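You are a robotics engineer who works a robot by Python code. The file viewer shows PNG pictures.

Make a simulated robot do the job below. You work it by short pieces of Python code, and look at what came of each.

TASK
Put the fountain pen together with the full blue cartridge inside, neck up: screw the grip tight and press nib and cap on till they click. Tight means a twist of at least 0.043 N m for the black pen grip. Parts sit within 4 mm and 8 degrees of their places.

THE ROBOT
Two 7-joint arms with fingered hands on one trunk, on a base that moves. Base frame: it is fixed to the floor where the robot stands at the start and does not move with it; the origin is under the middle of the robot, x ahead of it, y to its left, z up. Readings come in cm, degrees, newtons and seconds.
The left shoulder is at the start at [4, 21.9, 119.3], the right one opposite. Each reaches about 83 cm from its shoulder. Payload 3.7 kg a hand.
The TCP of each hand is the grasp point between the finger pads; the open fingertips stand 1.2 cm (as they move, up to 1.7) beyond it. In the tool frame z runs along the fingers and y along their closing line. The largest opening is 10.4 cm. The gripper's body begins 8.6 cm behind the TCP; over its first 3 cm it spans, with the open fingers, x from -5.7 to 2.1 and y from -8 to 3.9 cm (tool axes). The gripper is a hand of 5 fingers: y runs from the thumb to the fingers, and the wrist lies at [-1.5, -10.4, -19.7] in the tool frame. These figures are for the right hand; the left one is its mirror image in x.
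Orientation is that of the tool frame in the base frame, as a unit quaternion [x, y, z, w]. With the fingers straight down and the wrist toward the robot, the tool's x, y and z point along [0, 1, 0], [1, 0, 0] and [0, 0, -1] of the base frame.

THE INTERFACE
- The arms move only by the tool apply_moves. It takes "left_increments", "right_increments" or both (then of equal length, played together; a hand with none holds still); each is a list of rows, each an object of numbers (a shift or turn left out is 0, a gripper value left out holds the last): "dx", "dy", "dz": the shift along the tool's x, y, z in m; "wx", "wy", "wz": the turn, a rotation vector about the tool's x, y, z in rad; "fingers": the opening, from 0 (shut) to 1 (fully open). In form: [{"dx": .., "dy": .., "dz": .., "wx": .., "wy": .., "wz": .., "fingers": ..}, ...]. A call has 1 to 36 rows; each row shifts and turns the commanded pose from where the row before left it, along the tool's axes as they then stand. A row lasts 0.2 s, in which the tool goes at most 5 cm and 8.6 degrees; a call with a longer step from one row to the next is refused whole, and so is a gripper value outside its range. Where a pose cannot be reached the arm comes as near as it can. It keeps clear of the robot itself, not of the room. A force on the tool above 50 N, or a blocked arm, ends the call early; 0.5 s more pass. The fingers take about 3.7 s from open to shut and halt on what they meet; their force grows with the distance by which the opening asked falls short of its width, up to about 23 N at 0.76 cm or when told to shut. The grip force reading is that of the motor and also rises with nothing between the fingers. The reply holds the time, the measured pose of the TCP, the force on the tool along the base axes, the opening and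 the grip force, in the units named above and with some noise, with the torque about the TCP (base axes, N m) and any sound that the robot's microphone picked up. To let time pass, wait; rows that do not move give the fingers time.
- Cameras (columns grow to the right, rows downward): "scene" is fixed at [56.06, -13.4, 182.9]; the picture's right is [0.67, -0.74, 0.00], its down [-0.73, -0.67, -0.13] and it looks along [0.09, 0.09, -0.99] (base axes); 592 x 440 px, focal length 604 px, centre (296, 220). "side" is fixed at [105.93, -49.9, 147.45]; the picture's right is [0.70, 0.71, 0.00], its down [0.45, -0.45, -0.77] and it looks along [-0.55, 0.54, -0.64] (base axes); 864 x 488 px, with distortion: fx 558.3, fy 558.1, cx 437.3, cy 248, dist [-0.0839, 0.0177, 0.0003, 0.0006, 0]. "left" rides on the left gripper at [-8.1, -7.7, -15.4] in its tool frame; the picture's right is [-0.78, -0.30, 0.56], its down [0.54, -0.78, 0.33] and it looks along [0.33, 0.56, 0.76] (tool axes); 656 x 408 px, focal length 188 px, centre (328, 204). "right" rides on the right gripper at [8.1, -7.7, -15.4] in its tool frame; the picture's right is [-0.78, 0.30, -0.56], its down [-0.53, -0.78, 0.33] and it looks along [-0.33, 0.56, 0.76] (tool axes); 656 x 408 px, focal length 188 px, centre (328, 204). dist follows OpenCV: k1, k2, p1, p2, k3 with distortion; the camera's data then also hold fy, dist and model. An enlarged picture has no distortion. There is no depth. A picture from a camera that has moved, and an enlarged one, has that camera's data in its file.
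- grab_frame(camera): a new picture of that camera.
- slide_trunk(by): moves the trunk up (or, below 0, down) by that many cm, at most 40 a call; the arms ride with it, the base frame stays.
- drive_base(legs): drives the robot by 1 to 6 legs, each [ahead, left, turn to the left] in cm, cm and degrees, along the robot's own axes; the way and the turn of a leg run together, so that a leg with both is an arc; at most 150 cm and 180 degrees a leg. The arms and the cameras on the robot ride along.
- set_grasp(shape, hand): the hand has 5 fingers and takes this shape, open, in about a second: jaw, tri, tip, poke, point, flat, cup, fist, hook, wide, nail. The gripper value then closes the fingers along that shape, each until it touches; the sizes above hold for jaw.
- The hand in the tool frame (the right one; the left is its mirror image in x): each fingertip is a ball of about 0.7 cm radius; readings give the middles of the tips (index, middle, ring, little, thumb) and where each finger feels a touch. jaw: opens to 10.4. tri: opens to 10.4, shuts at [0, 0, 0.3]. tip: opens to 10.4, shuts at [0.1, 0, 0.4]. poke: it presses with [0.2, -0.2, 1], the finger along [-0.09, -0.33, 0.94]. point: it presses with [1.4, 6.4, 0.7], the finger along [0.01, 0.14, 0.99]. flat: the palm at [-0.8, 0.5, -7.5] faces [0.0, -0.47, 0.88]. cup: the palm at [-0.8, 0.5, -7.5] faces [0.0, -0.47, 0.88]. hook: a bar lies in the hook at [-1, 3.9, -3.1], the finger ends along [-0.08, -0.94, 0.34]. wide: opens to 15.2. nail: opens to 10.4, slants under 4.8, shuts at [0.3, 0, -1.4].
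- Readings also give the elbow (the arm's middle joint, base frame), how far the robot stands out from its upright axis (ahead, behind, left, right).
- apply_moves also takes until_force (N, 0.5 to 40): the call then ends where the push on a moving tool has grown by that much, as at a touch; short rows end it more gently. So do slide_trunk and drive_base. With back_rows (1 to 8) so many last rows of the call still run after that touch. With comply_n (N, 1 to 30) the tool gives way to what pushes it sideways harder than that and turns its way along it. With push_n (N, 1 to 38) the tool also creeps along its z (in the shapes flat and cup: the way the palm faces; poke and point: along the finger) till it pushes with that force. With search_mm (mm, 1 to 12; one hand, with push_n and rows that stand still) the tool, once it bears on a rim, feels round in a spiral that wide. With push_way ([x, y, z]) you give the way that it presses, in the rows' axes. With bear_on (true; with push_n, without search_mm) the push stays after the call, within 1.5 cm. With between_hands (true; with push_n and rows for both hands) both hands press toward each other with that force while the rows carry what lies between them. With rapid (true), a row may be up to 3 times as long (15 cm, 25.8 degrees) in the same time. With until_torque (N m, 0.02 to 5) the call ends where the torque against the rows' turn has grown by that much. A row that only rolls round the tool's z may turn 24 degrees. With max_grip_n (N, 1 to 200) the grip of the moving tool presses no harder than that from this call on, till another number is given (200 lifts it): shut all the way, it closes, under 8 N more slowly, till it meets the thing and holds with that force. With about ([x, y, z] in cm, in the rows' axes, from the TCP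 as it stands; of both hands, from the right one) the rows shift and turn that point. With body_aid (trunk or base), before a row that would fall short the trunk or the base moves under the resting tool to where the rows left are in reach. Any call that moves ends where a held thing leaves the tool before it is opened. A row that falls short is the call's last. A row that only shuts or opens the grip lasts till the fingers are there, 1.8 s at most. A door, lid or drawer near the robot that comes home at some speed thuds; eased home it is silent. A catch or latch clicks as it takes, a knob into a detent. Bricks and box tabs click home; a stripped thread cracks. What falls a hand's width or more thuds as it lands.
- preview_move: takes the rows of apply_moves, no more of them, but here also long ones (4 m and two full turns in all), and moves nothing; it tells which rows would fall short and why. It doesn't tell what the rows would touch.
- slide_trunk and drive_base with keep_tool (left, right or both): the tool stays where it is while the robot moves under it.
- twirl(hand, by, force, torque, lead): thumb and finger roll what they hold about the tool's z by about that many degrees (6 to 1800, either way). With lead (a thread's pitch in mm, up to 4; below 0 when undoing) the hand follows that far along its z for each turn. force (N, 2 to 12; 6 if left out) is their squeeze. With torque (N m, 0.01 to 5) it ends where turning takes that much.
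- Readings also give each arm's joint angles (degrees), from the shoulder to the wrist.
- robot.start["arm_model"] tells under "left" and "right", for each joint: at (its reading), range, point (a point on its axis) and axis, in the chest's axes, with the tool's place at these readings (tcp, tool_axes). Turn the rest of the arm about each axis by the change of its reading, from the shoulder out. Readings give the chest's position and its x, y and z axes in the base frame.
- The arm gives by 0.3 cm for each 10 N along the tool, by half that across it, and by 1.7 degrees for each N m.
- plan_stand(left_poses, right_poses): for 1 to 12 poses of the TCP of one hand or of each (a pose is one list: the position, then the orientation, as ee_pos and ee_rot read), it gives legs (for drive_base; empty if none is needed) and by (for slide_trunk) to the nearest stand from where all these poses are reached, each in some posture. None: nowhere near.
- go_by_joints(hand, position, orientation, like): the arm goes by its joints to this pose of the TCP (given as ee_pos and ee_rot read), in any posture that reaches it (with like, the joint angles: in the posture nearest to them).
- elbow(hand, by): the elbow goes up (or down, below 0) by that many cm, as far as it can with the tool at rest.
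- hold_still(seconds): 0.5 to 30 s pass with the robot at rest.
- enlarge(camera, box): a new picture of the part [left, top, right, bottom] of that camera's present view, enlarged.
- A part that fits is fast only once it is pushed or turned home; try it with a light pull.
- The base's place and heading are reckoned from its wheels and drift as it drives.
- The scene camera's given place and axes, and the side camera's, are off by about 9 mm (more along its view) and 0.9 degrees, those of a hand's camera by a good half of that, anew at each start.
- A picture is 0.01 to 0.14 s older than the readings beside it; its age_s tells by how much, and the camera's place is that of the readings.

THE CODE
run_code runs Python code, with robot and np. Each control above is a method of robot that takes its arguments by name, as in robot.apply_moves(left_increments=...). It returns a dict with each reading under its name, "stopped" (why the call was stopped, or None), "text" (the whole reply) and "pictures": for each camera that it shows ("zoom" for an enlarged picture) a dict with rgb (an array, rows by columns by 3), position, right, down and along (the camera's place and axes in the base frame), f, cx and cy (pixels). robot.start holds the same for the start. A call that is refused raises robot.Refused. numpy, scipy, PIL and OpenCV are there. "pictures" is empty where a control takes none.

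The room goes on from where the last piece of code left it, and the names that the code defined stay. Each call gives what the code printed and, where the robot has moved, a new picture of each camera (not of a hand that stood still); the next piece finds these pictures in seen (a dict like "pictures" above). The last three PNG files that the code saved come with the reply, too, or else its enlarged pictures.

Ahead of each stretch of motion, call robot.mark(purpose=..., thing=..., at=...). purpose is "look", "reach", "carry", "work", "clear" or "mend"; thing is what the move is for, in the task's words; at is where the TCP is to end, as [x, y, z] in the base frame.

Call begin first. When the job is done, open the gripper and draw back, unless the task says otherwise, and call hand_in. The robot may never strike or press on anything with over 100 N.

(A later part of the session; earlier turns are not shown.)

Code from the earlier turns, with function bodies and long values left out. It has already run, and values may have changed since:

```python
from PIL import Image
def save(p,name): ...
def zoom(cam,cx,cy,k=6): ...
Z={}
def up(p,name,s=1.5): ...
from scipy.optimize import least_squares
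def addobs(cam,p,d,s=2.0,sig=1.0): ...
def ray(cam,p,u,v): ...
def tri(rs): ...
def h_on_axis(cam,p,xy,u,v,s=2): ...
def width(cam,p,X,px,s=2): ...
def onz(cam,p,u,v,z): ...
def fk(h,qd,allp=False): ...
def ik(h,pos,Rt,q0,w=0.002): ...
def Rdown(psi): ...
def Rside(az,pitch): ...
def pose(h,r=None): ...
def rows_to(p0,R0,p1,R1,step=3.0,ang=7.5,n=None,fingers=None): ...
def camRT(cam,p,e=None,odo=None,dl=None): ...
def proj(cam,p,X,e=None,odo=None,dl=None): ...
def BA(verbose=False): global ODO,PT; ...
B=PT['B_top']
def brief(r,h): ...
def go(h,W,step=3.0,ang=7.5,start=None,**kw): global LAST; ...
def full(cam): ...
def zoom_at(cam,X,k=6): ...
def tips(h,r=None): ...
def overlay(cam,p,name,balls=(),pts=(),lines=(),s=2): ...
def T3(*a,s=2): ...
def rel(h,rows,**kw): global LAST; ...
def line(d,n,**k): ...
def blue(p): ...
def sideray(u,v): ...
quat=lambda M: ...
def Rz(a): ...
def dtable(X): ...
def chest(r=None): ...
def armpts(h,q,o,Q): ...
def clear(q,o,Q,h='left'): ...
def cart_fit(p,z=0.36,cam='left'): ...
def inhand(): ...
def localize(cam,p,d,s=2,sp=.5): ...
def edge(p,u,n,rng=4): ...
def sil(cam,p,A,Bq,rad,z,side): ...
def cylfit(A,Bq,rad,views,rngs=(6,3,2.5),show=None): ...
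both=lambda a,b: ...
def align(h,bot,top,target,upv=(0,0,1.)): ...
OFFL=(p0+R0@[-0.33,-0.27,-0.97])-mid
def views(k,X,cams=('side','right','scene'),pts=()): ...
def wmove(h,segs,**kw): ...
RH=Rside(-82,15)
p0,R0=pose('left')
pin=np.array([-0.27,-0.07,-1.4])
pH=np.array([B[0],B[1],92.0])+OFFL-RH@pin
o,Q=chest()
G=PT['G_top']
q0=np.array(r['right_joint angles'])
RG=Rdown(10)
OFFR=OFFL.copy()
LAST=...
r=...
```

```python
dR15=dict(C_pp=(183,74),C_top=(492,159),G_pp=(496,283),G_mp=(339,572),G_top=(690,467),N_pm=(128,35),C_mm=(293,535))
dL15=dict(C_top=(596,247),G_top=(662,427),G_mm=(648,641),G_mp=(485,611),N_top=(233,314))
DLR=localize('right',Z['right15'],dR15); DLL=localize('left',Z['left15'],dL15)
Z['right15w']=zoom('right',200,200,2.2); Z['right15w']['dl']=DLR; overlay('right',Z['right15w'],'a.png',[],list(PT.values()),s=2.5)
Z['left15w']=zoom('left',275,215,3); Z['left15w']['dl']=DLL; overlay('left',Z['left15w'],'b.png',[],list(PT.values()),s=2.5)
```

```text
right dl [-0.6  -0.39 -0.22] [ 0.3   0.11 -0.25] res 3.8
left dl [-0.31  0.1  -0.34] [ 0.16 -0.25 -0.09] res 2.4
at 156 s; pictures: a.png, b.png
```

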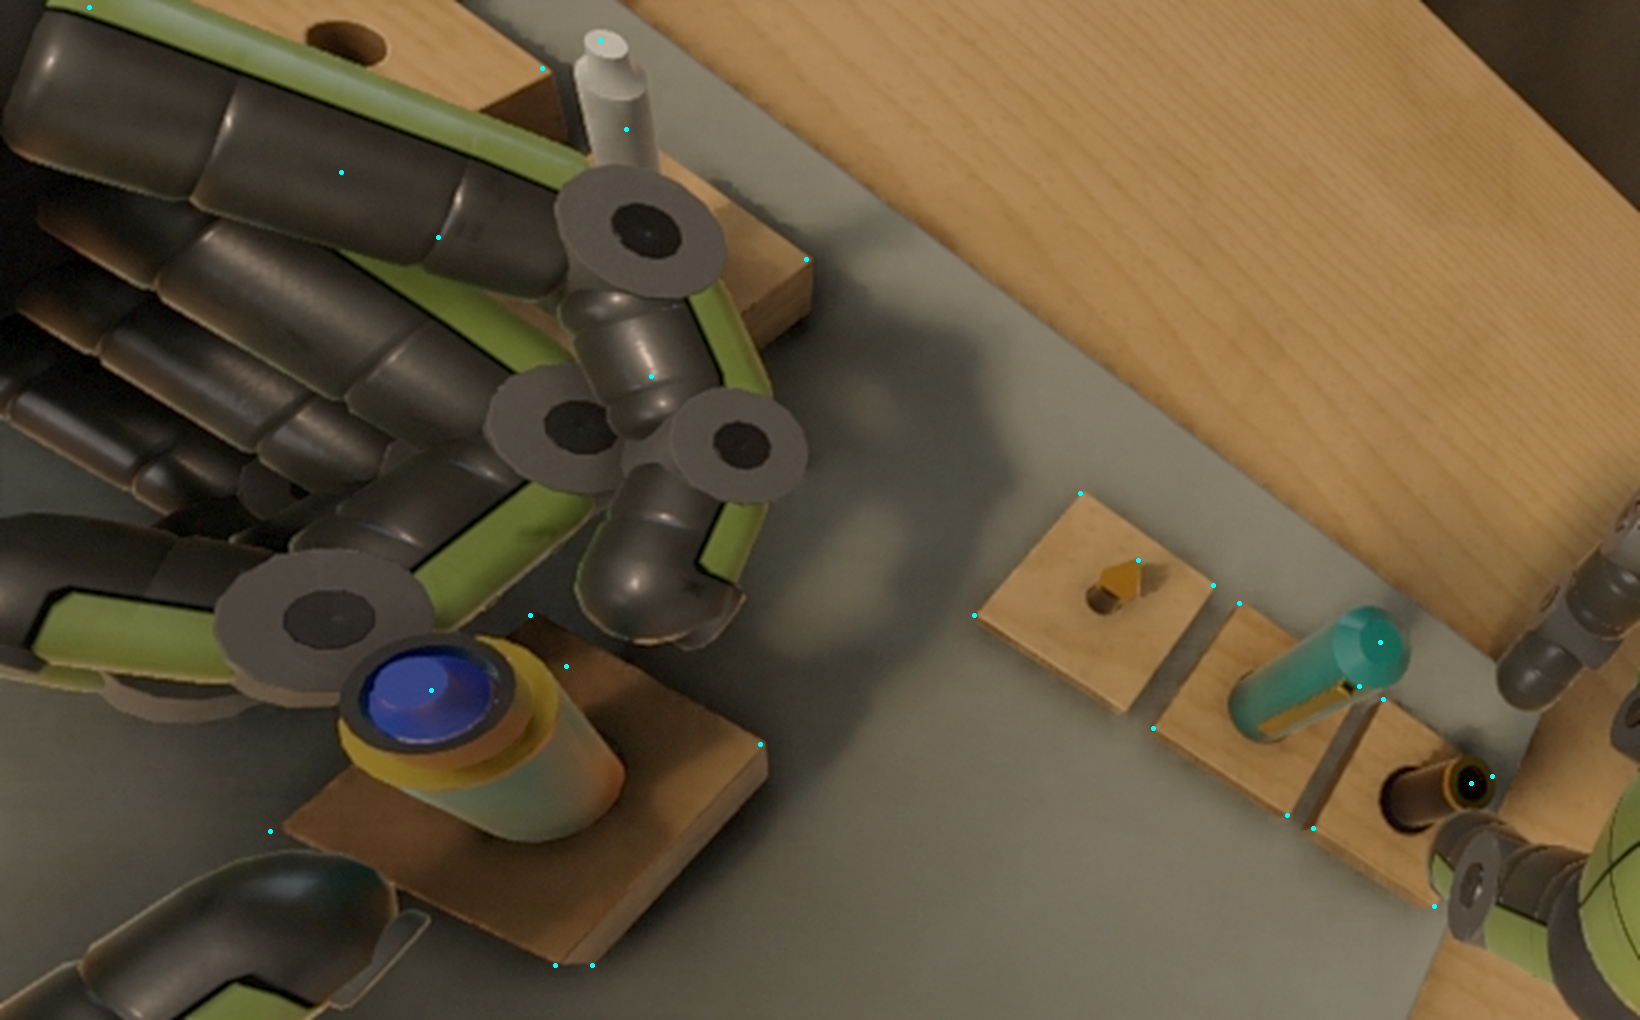

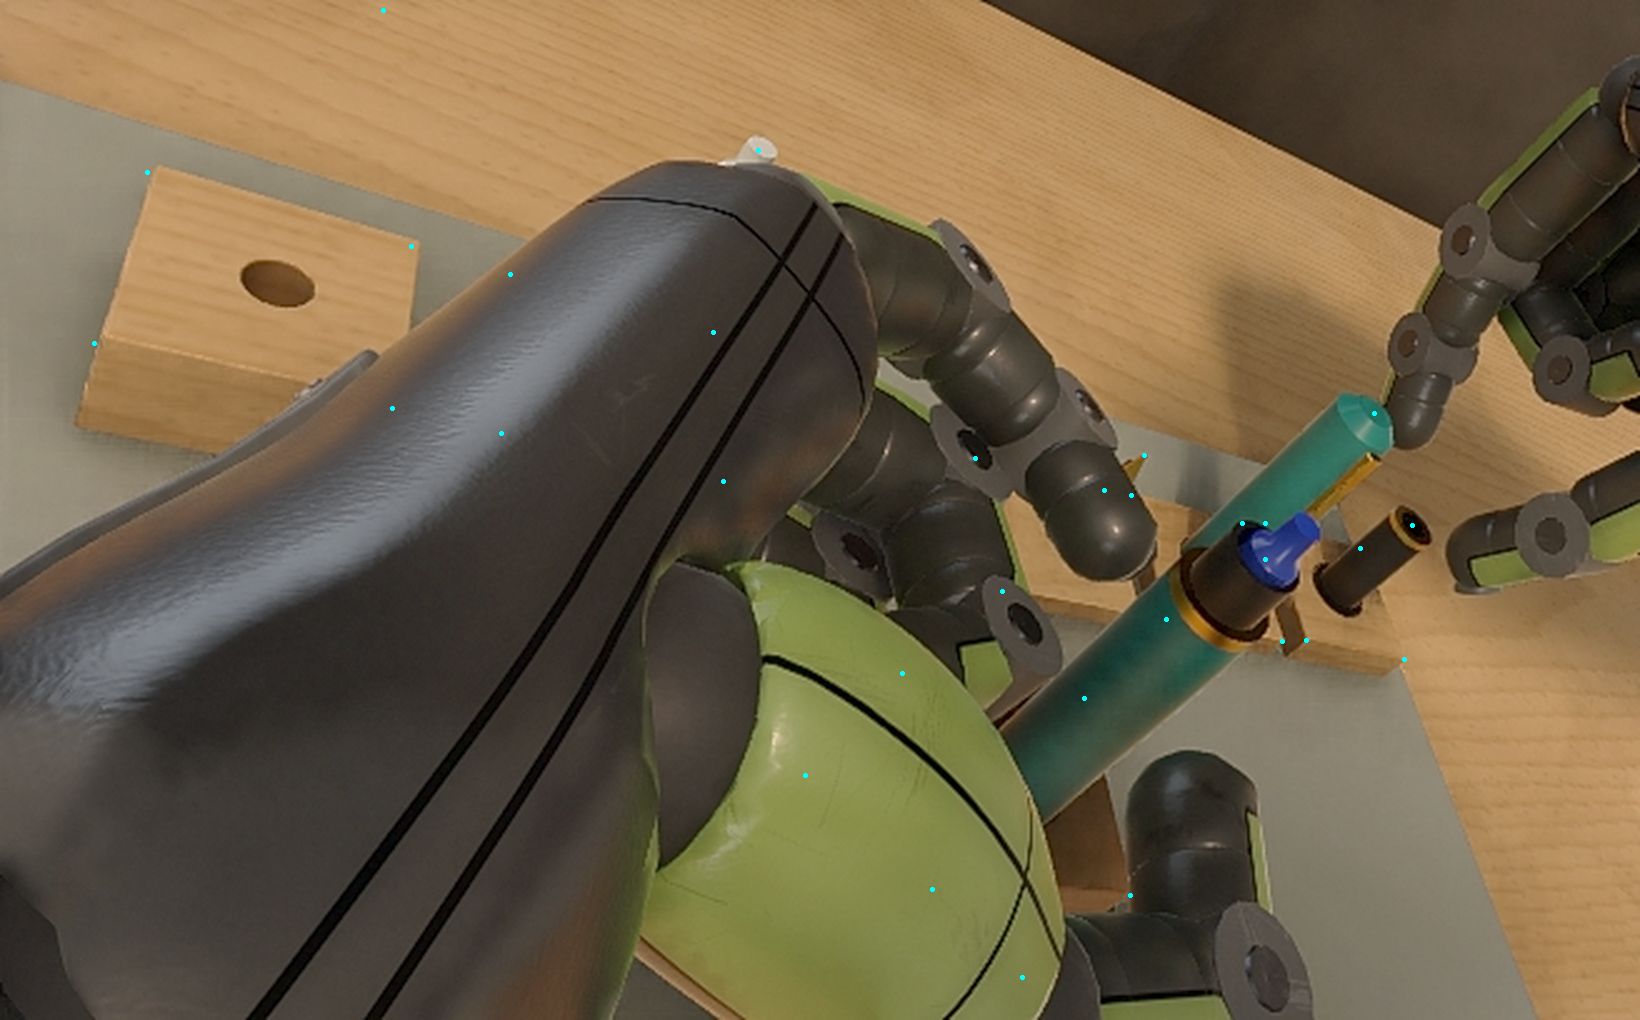

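```python
def localize2(cam,L,sp=.6):
    def f(x): return np.concatenate([((proj(cam,p,np.array([PT[n] for n in d]),dl=x)-np.array(list(d.values()))/s)/.7).ravel() for p,d,s in L]+[x/[sp,sp,sp,.01,.01,.01]])
    o=least_squares(f,np.zeros(6),loss='soft_l1')
    for p,d,s in L:
        p['dl']=o.x; print({n:(proj(cam,p,PT[n])-np.array(d[n])/s).round(1).tolist() for n in d})
    print(cam,'dl',o.x[:3].round(2),np.degrees(o.x[3:]).round(2)); return o.x
wR=dict(U_pm=(552,71),W_top=(606,43),W_pm=(812,261),B_pp=(538,614),B_pm=(766,744),B_mp=(282,827),B_mm=(563,963),N_pp=(1082,493),N_mp=(976,615),N_pm=(1213,586),C_mp=(1156,727))
wL=dict(U_pp=(157,165),U_pm=(420,240),U_mp=(104,335),W_top=(761,149),B_mm=(1131,892))
PT['C_top']=tri([ray('side',Z['side2'],877/2,227/2),ray('scene',Z['scene2'],762/2,375/2),ray('left',Z['left3'],990/2,99/2)])[0]
DLR=localize2('right',[(Z['right15'],dR15,2),(Z['right15w'],wR,2.5)]); DLL=localize2('left',[(Z['left15'],dL15,2),(Z['left15w'],wL,2.5)])
p0,R0=pose('right')
tl=lambda X:((X+OFFR-p0)@R0).round(2)
for n,a,b in [('idx pin',(652,135),(858,62)),('thumb pin',(880,443),(686,690)),('mid pin',(892,176),(1049,310)),('idx ball',(659,254),(820,234)),('thumb ball',(766,466),(684,615)),('G',(662,427),(690,467))]:
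    X,e=T3(('left','15')+a,('right','15')+b); print(n,tl(X),e)
print('G',tl(G),LAST['right_fingertips'])
```

```text
{'C_pp': [1.0, 0.1], 'C_top': [0.4, 0.3], 'G_pp': [0.5, 0.2], 'G_mp': [2.4, -4.7], 'G_top': [-1.6, -0.1], 'N_pm': [0.0, 0.4], 'C_mm': [-2.3, -0.4]}
{'U_pm': [-1.0, 0.3], 'W_top': [0.8, 0.7], 'W_pm': [-0.5, 0.1], 'B_pp': [-0.3, 0.1], 'B_pm': [-0.6, -0.3], 'B_mp': [-0.5, 0.2], 'B_mm': [-0.3, -0.9], 'N_pp': [0.3, 0.2], 'N_mp': [0.4, -0.1], 'N_pm': [0.5, -0.1], 'C_mp': [-0.6, 0.3]}
right dl [-0.56 -0.43 -0.33] [ 0.29  0.04 -0.39]
{'C_top': [2.0, 0.0], 'G_top': [-0.9, 0.6], 'G_mm': [-0.7, 0.5], 'G_mp': [2.1, -0.7], 'N_top': [0.1, -0.8]}
{'U_pp': [-0.1, 0.4], 'U_pm': [-0.7, 0.4], 'U_mp': [0.0, 0.3], 'W_top': [0.7, -0.4], 'B_mm': [-1.0, -0.4]}
left dl [-0.26  0.14 -0.44] [ 0.21 -0.39 -0.47]
idx pin [ 0.95  2.79 -0.71] [0.002, 0.002]
thumb pin [ 0.97 -2.92 -1.51] [0.026, 0.026]
mid pin [-0.18  0.48 -2.9 ] [0.033, 0.033]
idx ball [0.15 1.81 0.47] [0.006, 0.006]
thumb ball [ 0.19 -1.8   0.45] [0.031, 0.031]
G [-0.05 -0.19  1.76] [0.002, 0.002]
G [-0.03 -0.2   1.78] [[0.11, 1.71, 0.45], [-0.93, -0.44, -4.69], [-2.48, -0.73, -5.5], [-3.7, -0.79, -6.19], [0.02, -1.94, 0.38]]
at 156 s; pictures: none, as the robot has not moved
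```

```python
r=rel('right',line([-0.2,-0.13,0.7],2)+line([0,0,1.3],3))
def views2(k,X,cams=('left','right'),pts=(),kk=6,balls=()):
    for c,n in zip(cams,'abc'):
        Z[c+k]=zoom_at(c,X+(OFFR if c in('left','right') else 0),kk)
        if c=='right': Z[c+k]['dl']=DLR
        if c=='left': Z[c+k]['dl']=DLL
        overlay(c,Z[c+k],n+'.png',balls,list(PT.values())+list(pts))
views2('16',G+[0,0,-.5])
```

```text
stopped: None | t 157.3
  right ee_pos [78.82, -25.2, 89.07]
  right ee_rot [0.644, 0.765, -0.002, 0.001]
  right force [0.0, -0.4, 0.3]
  right moment [0.03, 0.05, -0.03]
  right opening 2.21
  right finger_force 0.0
  right joint angles [78.3, 47.8, -97.4, 95.4, -130.8, 49.4, -124.7]
  index,thumb [0.11, 1.71, 0.45] [0.02, -1.94, 0.38]
  * right joints allow a turn about the tool's z of: [140.0, -20.0]
at 157 s; pictures: scene, right, side, a.png, b.png
```

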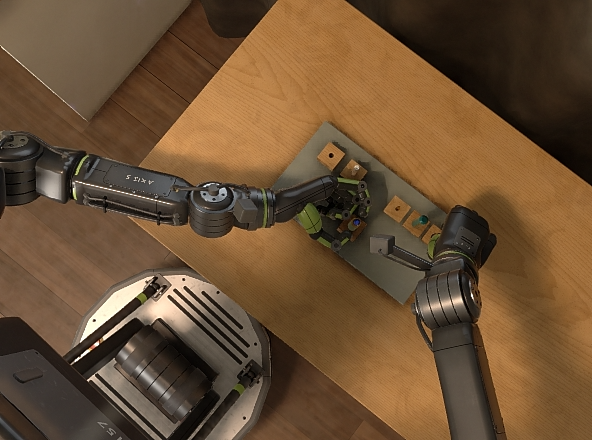

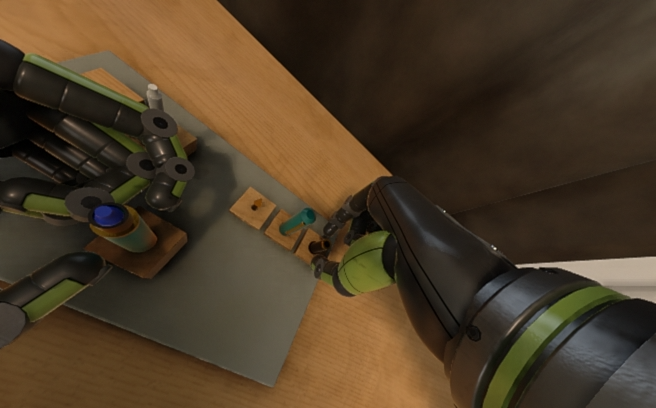

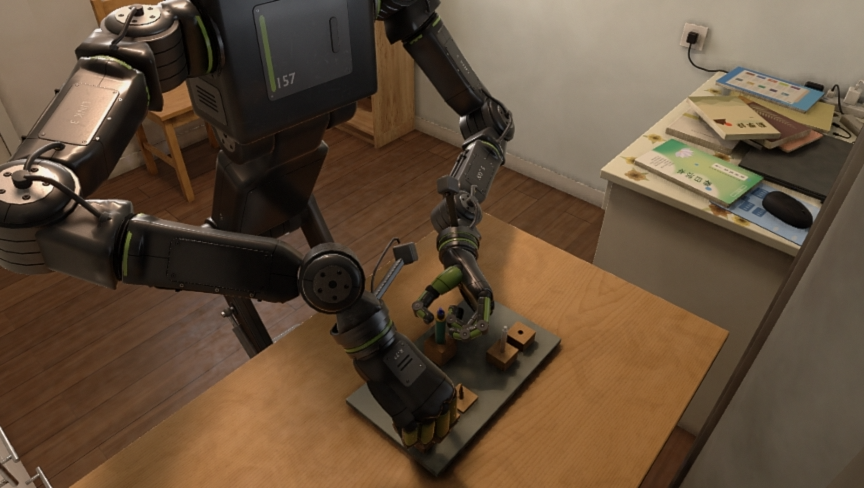

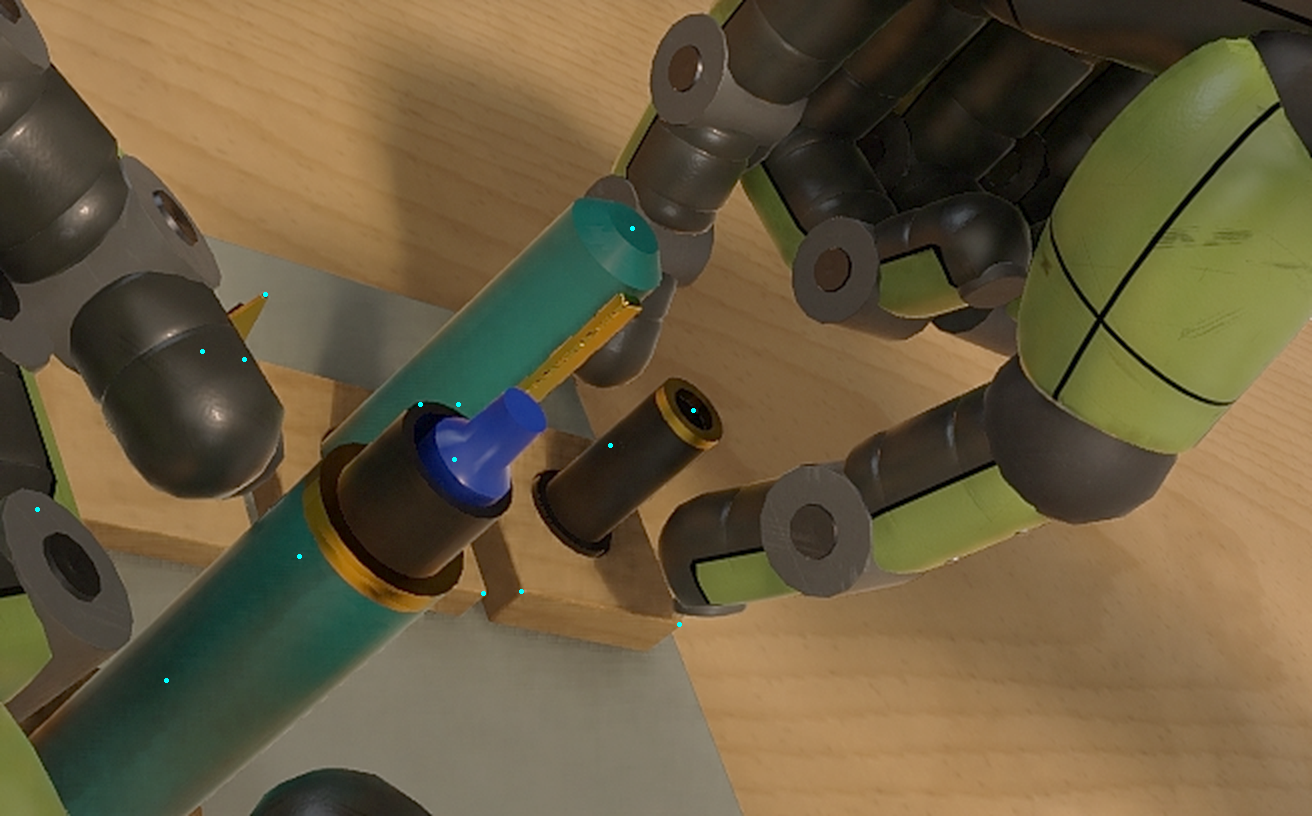

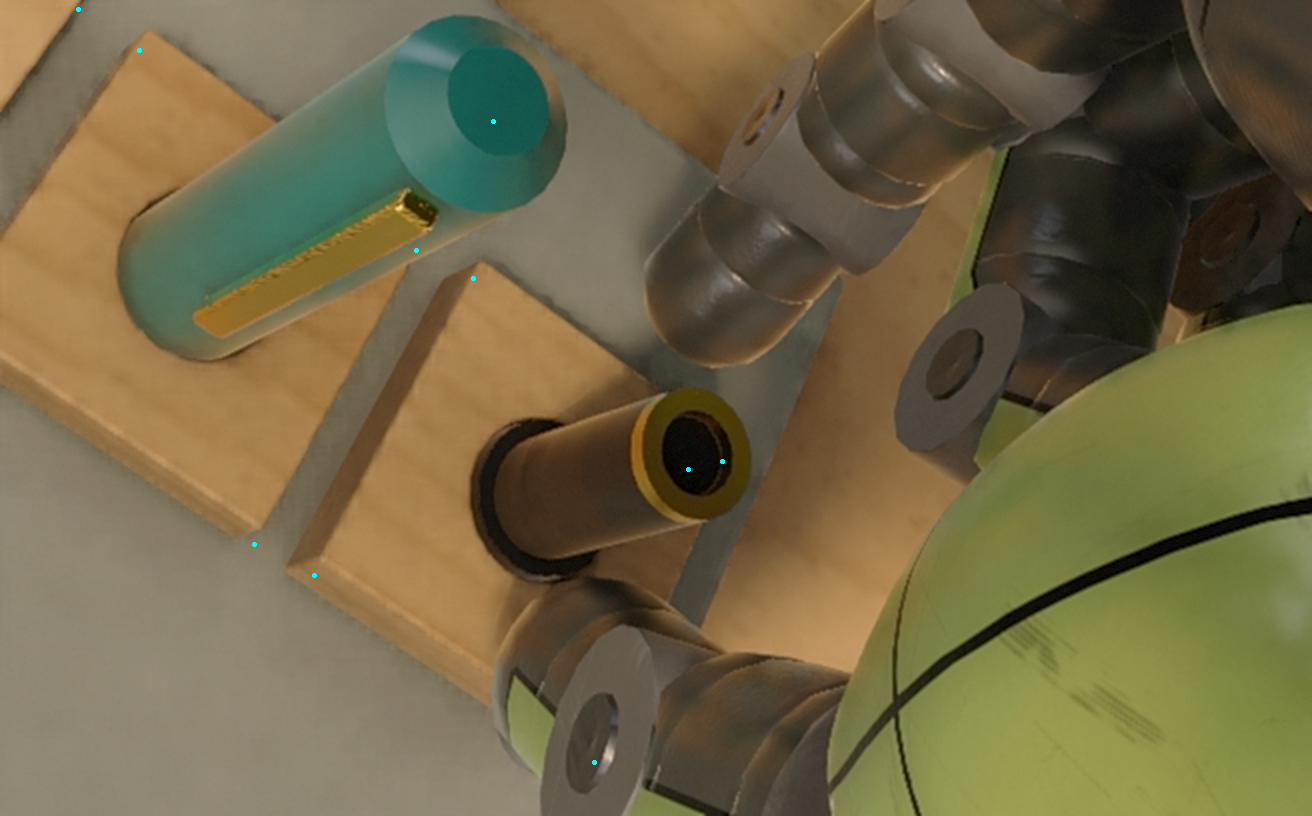

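```python
M15,t15=camRT('right',Z['right15'])
HC_R=M15.T@R0; HC_t=M15.T@(p0-OFFR+R0@[0.05,0.05,0.05]-t15)   # hand frame in the right camera's frame; pinch line at x=+0.1
def hand_from(p):
    M,t=camRT('right',p); return t+M@HC_t, M@HC_R
def intool(p,X):
    t,M=hand_from(p); return ((np.array(X)-t)@M).round(2)
def reloc(cam,p,d,s=2):
    x0=p['dl'].copy(); X=np.array([PT[n] for n in d]); uv=np.array(list(d.values()))/s
    o=least_squares(lambda x: np.concatenate([((proj(cam,p,X,dl=x)-uv)/.8).ravel(),(x-x0)/[.12,.12,.08,.003,.003,.003]]),x0,loss='soft_l1'); p['dl']=o.x
    print(cam,'change',(o.x-x0)[:3].round(2),np.degrees((o.x-x0)[3:]).round(2),'res',np.abs(o.fun[:-6]*.8).max().round(1)); return o.x
PT['G_top']=T3(('left','15',662,427),('right','15',690,467))[0]
reloc('right',Z['right16'],dict(C_pp=(145,33),C_top=(498,101),G_pp=(480,262),G_top=(696,453)))
print('G',intool(Z['right16'],PT['G_top']))
for n,a,b in [('thumb pin',(814,531),(589,743)),('mid pin',(832,268),(952,364))]:
    X,e=T3(('left','16')+a,('right','16')+b); print(n,intool(Z['right16'],X),e)
print(np.array(LAST['right_ee_pos'])-hand_from(Z['right16'])[0])
```

```text
right change [-0.    0.1   0.01] [-0.13 -0.13 -0.08] res 1.0
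G [ 0.21 -0.09 -0.33]
thumb pin [ 0.91 -2.96 -1.54] [0.021, 0.021]
mid pin [-0.24  0.43 -2.93] [0.024, 0.024]
[ 0.44590575 -0.45491646  0.12369956]
at 157 s; pictures: none, as the robot has not moved
```

```python
r=rel('right',[dict(dx=0.0005,dz=0.001,fingers=0.17),dict(fingers=0),{},{}],max_grip_n=4)
views2('17',G+[0,0,-.5])
```

```text
stopped: None | t 159.2
  right ee_pos [78.77, -25.21, 89.04]
  right ee_rot [0.644, 0.765, -0.001, 0.002]
  right force [0.1, 0.1, 1.1]
  right moment [0.01, -0.01, -0.03]
  right opening 0.4
  right finger_force 4.0
  right joint angles [78.2, 47.9, -97.4, 95.5, -131.0, 49.3, -124.6]
  index,thumb [0.08, 0.91, 0.46] [-0.01, -1.27, 0.3]
  * left_mean force: [0.2, 0.1, -0.08]
  * right_mean force: [-0.39, -0.03, 0.44]
  * right_touch: [[0.21, 0.38, 0.47], -, -, -, [0.11, -0.61, 0.39]]
  * right joints allow a turn about the tool's z of: [140.0, -20.0]
at 159 s; pictures: scene, right, side, a.png, b.png
```

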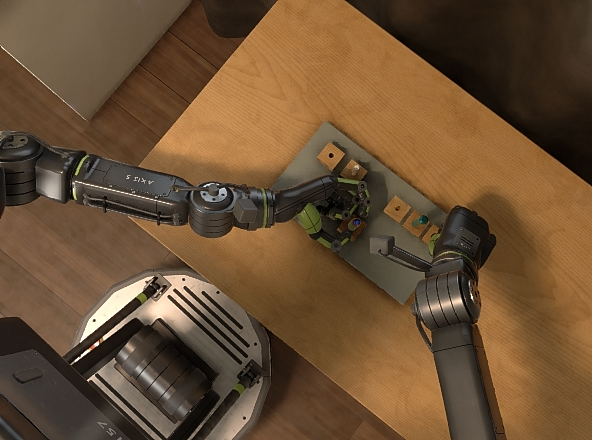

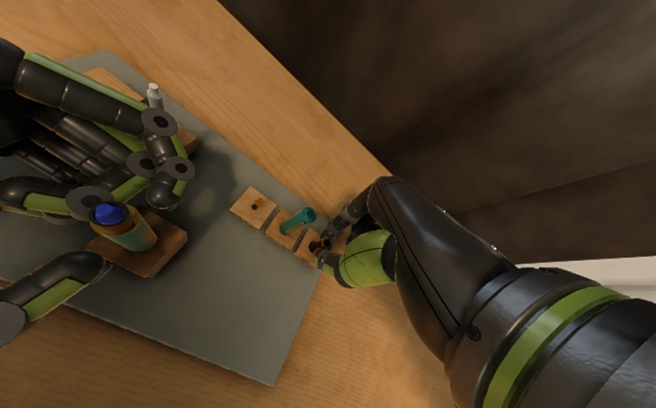

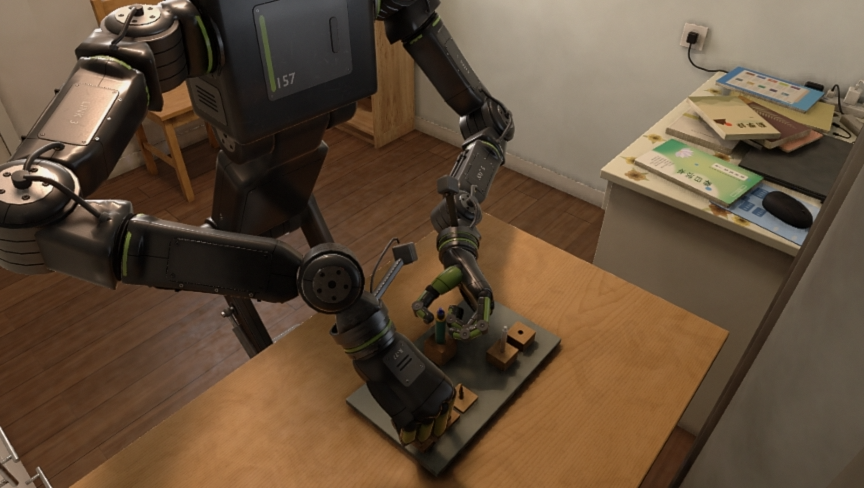

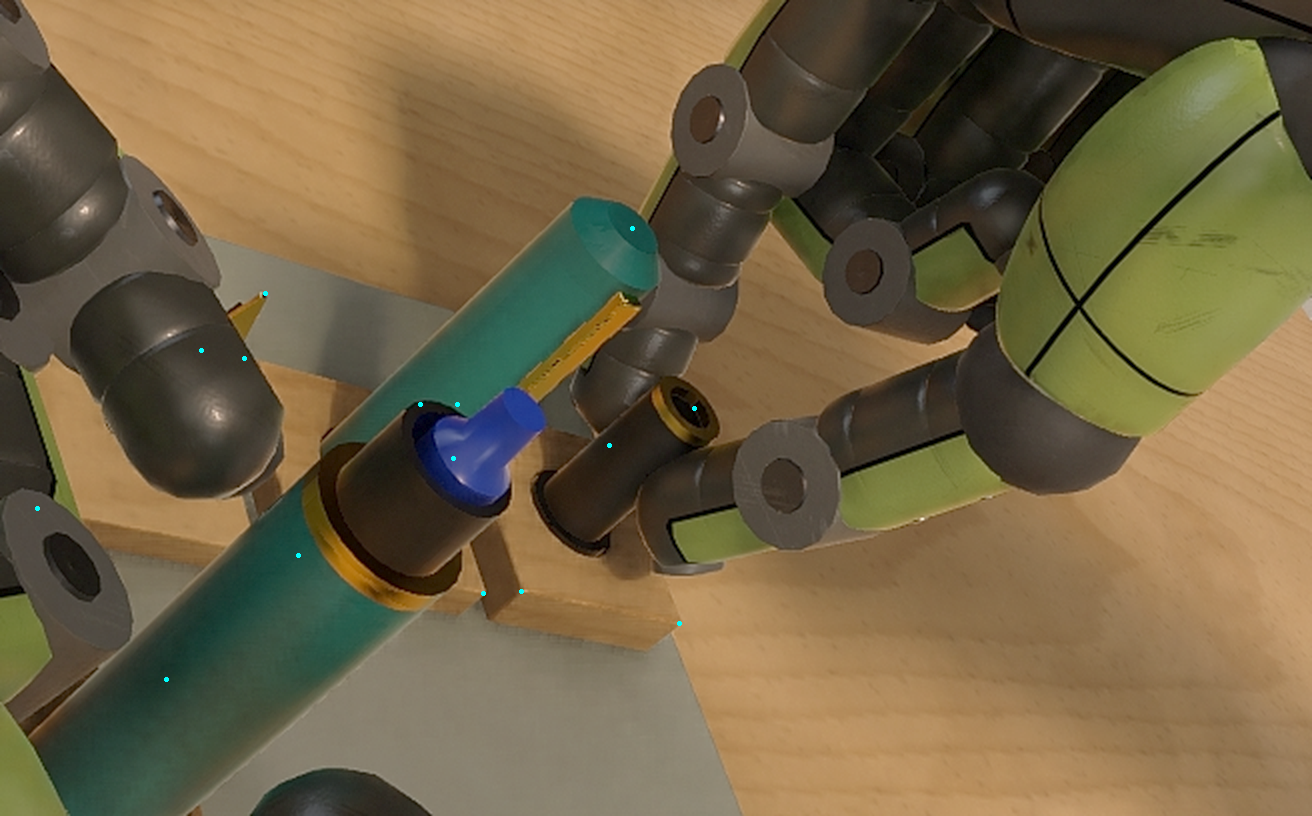

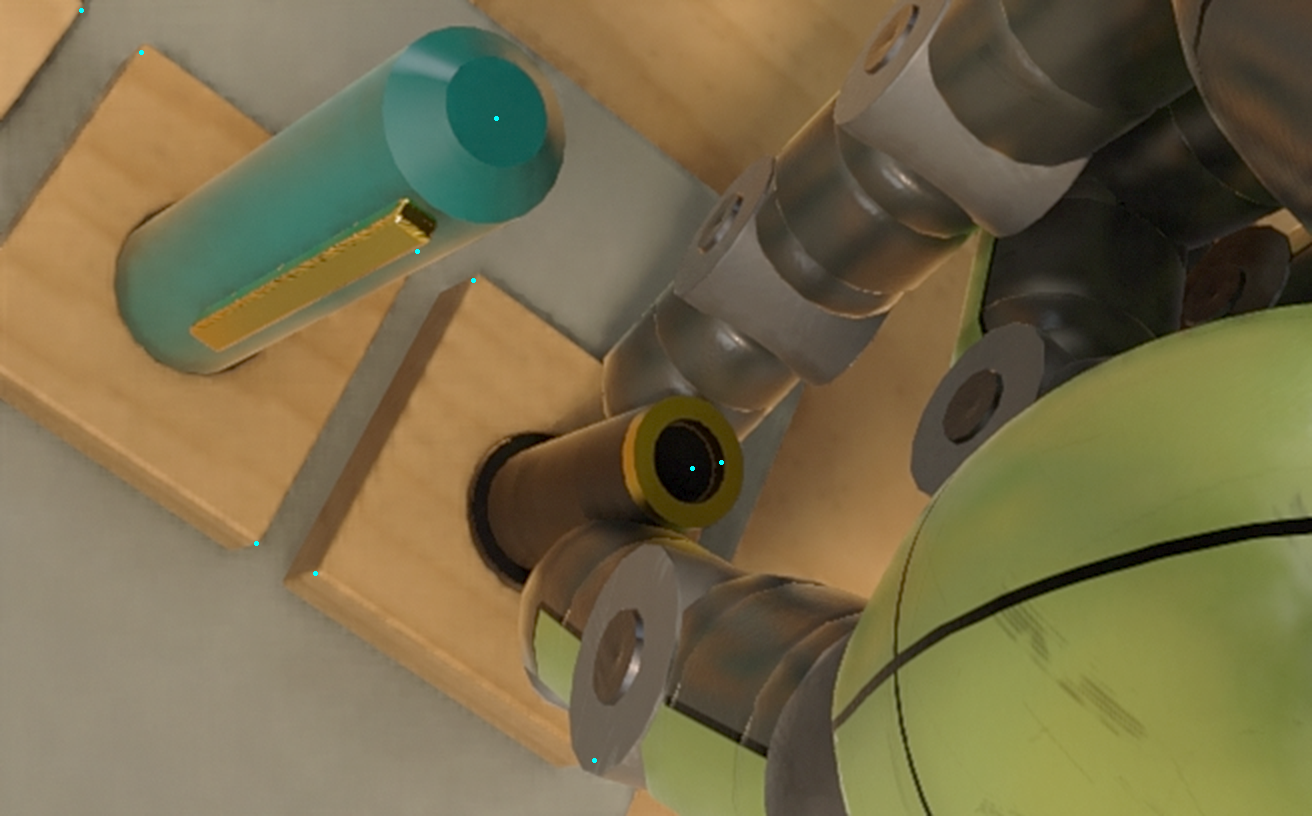

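```python
r=rel('right',[dict(fingers=0.14),dict(dx=0.0016),{},dict(fingers=0),{},{}],max_grip_n=4)
def touches(h,n=3):
    global LAST
    import re
    A=[]
    for i in range(n):
        LAST=robot.hold_still(seconds=0.5); t=LAST.get(h+'_touch')
        if t: A.append([x for x in t if isinstance(x,list)])
    print('touch mean',np.mean(A,0).round(2).tolist() if A else None,'tips',LAST[h+'_fingertips'][0],LAST[h+'_fingertips'][4],'F',LAST.get(h+'_mean force'))
print(r['right_touch'])
views2('18',G+[0,0,-.5],cams=('right',))
```

```text
stopped: None | t 161.7
  right ee_pos [78.66, -24.93, 88.91]
  right ee_rot [0.644, 0.765, -0.001, 0.002]
  right force [-0.4, 0.6, -0.1]
  right moment [-0.01, -0.02, 0.03]
  right opening 0.17
  right finger_force 3.8
  right joint angles [78.1, 47.7, -97.4, 95.5, -131.3, 49.4, -124.3]
  index,thumb [0.11, 1.08, 0.52] [-0.01, -1.06, 0.3]
  * left_mean force: [-0.14, 0.12, -0.07]
  * right_mean force: [0.02, 0.07, 0.25]
  * right_touch: [[0.12, 0.51, 0.51], -, -, -, [0.14, -0.62, 0.49]]
  * right joints allow a turn about the tool's z of: [140.0, -20.0]
[[0.12, 0.51, 0.51], None, None, None, [0.14, -0.62, 0.49]]
at 162 s; pictures: scene, side, a.png
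```

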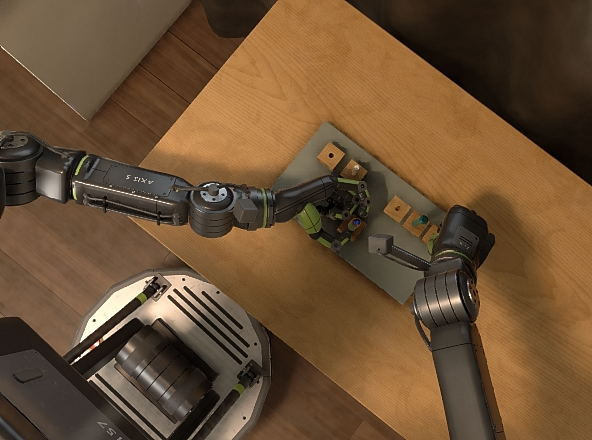

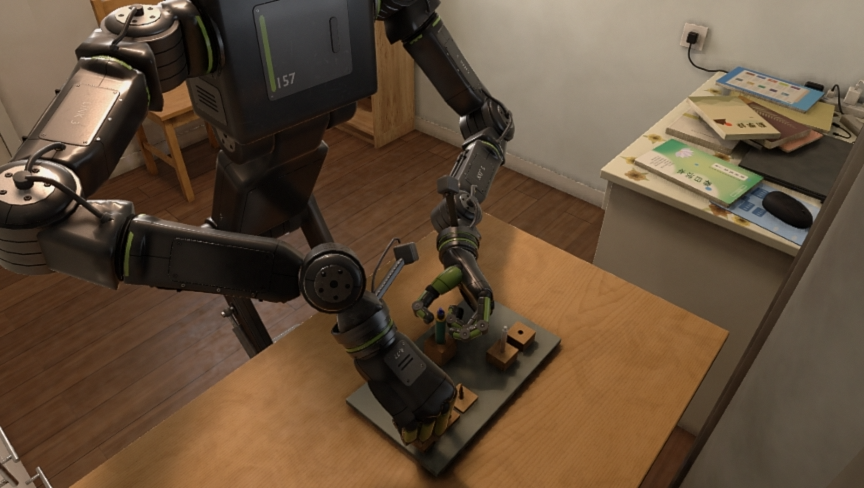

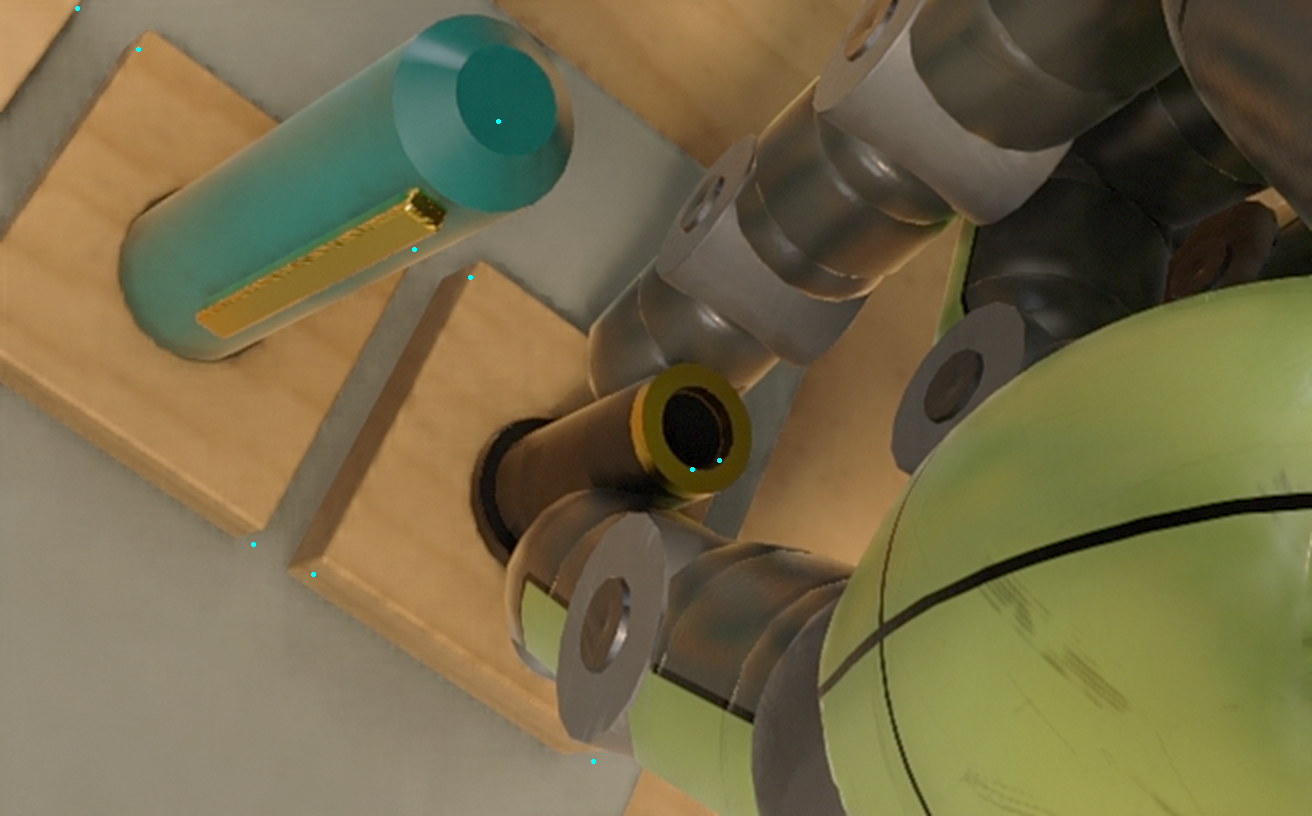

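```python
robot.mark(purpose='carry',thing='black pen grip',at=(B+OFFR+[0,0,2.2]).round(1).tolist())
def rz(): return zoom('right',325,247,6)
a0=rz()
r=rel('right',line([0,0,-1.2],3))
a1=rz(); touches('right',3); a2=rz()
def strip(ps,name,box=(178,54,478,354),s=1.7):
    w=int((box[2]-box[0])*s);h=int((box[3]-box[1])*s); im=Image.new('RGB',(w*len(ps),h))
    for i,p in enumerate(ps): im.paste(Image.fromarray((255*(p['rgb']/255.)**.7).astype(np.uint8)).crop(box).resize((w,h),Image.LANCZOS),(w*i,0))
    im.save(name)
strip([a0,a1,a2],'a.png')
```

```text
stopped: None | t 162.7
  right ee_pos [78.5, -25.0, 90.18]
  right ee_rot [0.644, 0.765, -0.001, 0.002]
  right force [1.0, 1.1, -0.1]
  right moment [0.01, -0.04, 0.0]
  right opening 0.17
  right finger_force 3.3
  right joint angles [79.3, 48.3, -97.0, 96.7, -130.0, 50.6, -124.9]
  index,thumb [0.11, 1.08, 0.52] [-0.01, -1.06, 0.3]
  * right_touch: [[0.11, 0.52, 0.47], -, -, -, [0.09, -0.59, 0.34]]
  * right joints allow a turn about the tool's z of: [150.0, -20.0]
touch mean [[0.09, 0.48, 0.51], [0.12, -0.57, 0.44]] tips [0.11, 1.08, 0.52] [-0.01, -1.06, 0.3] F [-0.41, 0.15, -0.08]
at 164 s; pictures: scene, right, side, a.png
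```

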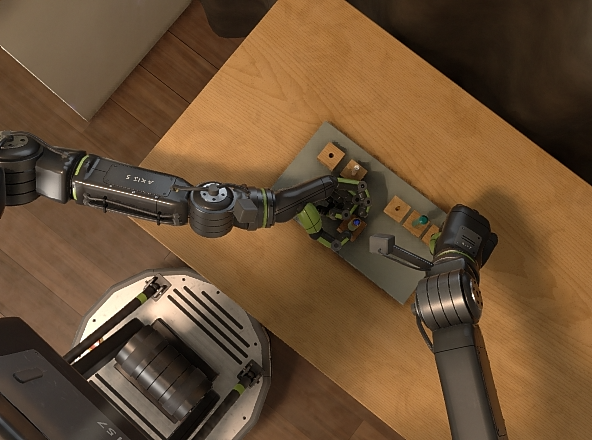

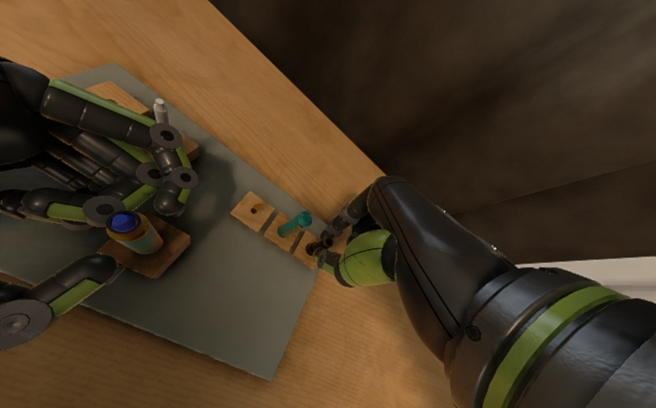

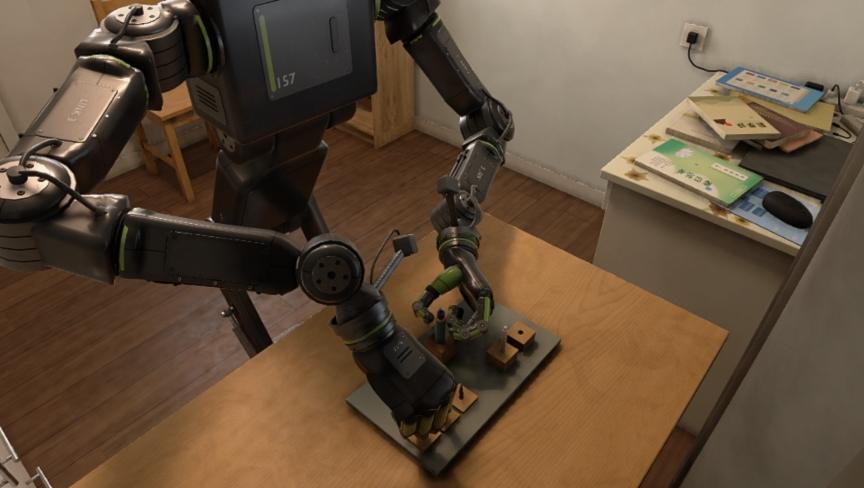

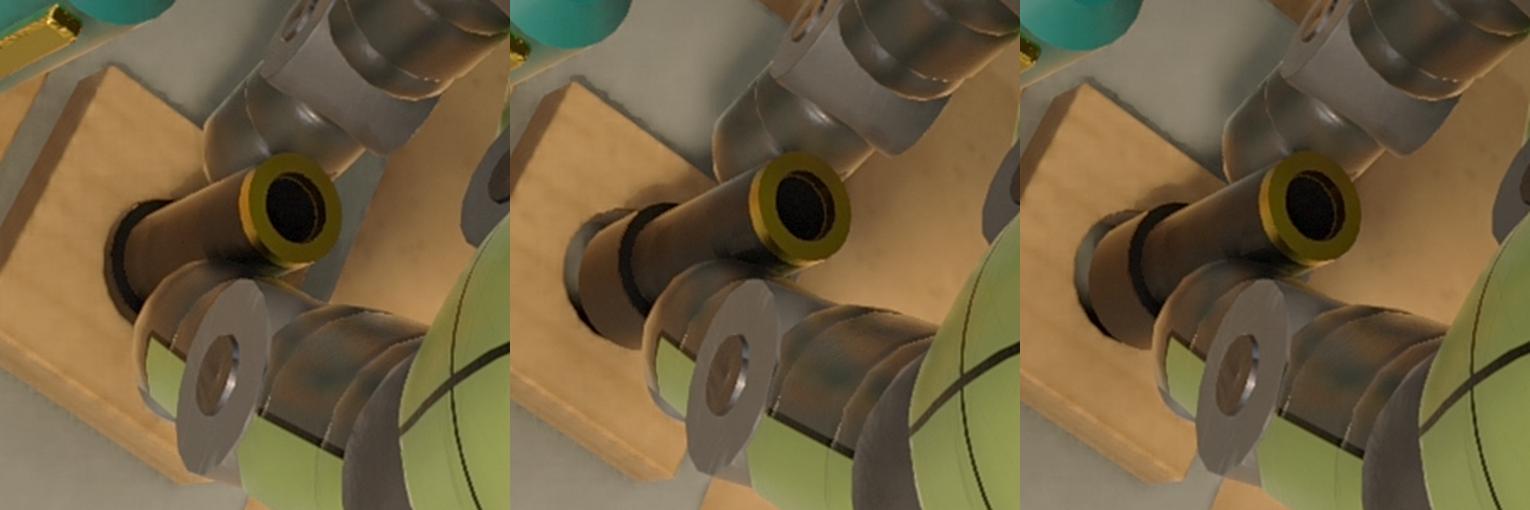

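```python
p0,R0=pose('right'); RB=Rdown(30); OFFR=np.array([0.43,-0.42,0.12])
pT=np.array([B[0],B[1],98.8])+OFFR-RB@[0.1,-0.1,0]
r=go('right',[(p0+[-0.5,-0.2,5],R0,None,1.25),(pT+[2.5,-3.5,0.6],Rdown(25),None,1.6),(pT,RB,None,1.1)])
views2('19',B+[0,0,1.5],cams=('left','right','side'),pts=[B+[0,0,1.45],B+[0,0,4.8]])
```

```text
stopped: None | t 167.9
  right ee_pos [70.88, -14.2, 99.08]
  right ee_rot [0.503, 0.865, 0.001, 0.001]
  right force [0.0, 0.8, 0.0]
  right moment [0.01, -0.01, -0.04]
  right opening 0.17
  right finger_force 4.1
  right joint angles [88.6, 44.9, -94.2, 114.2, -120.4, 58.8, -131.0]
  index,thumb [0.11, 1.08, 0.52] [-0.01, -1.06, 0.3]
  * right_touch: [[0.09, 0.51, 0.49], -, -, -, [0.04, -0.59, 0.41]]
  * right joints allow a turn about the tool's z of: [330.0, -20.0]
at 168 s; pictures: scene, right, side, a.png, b.png, c.png
```

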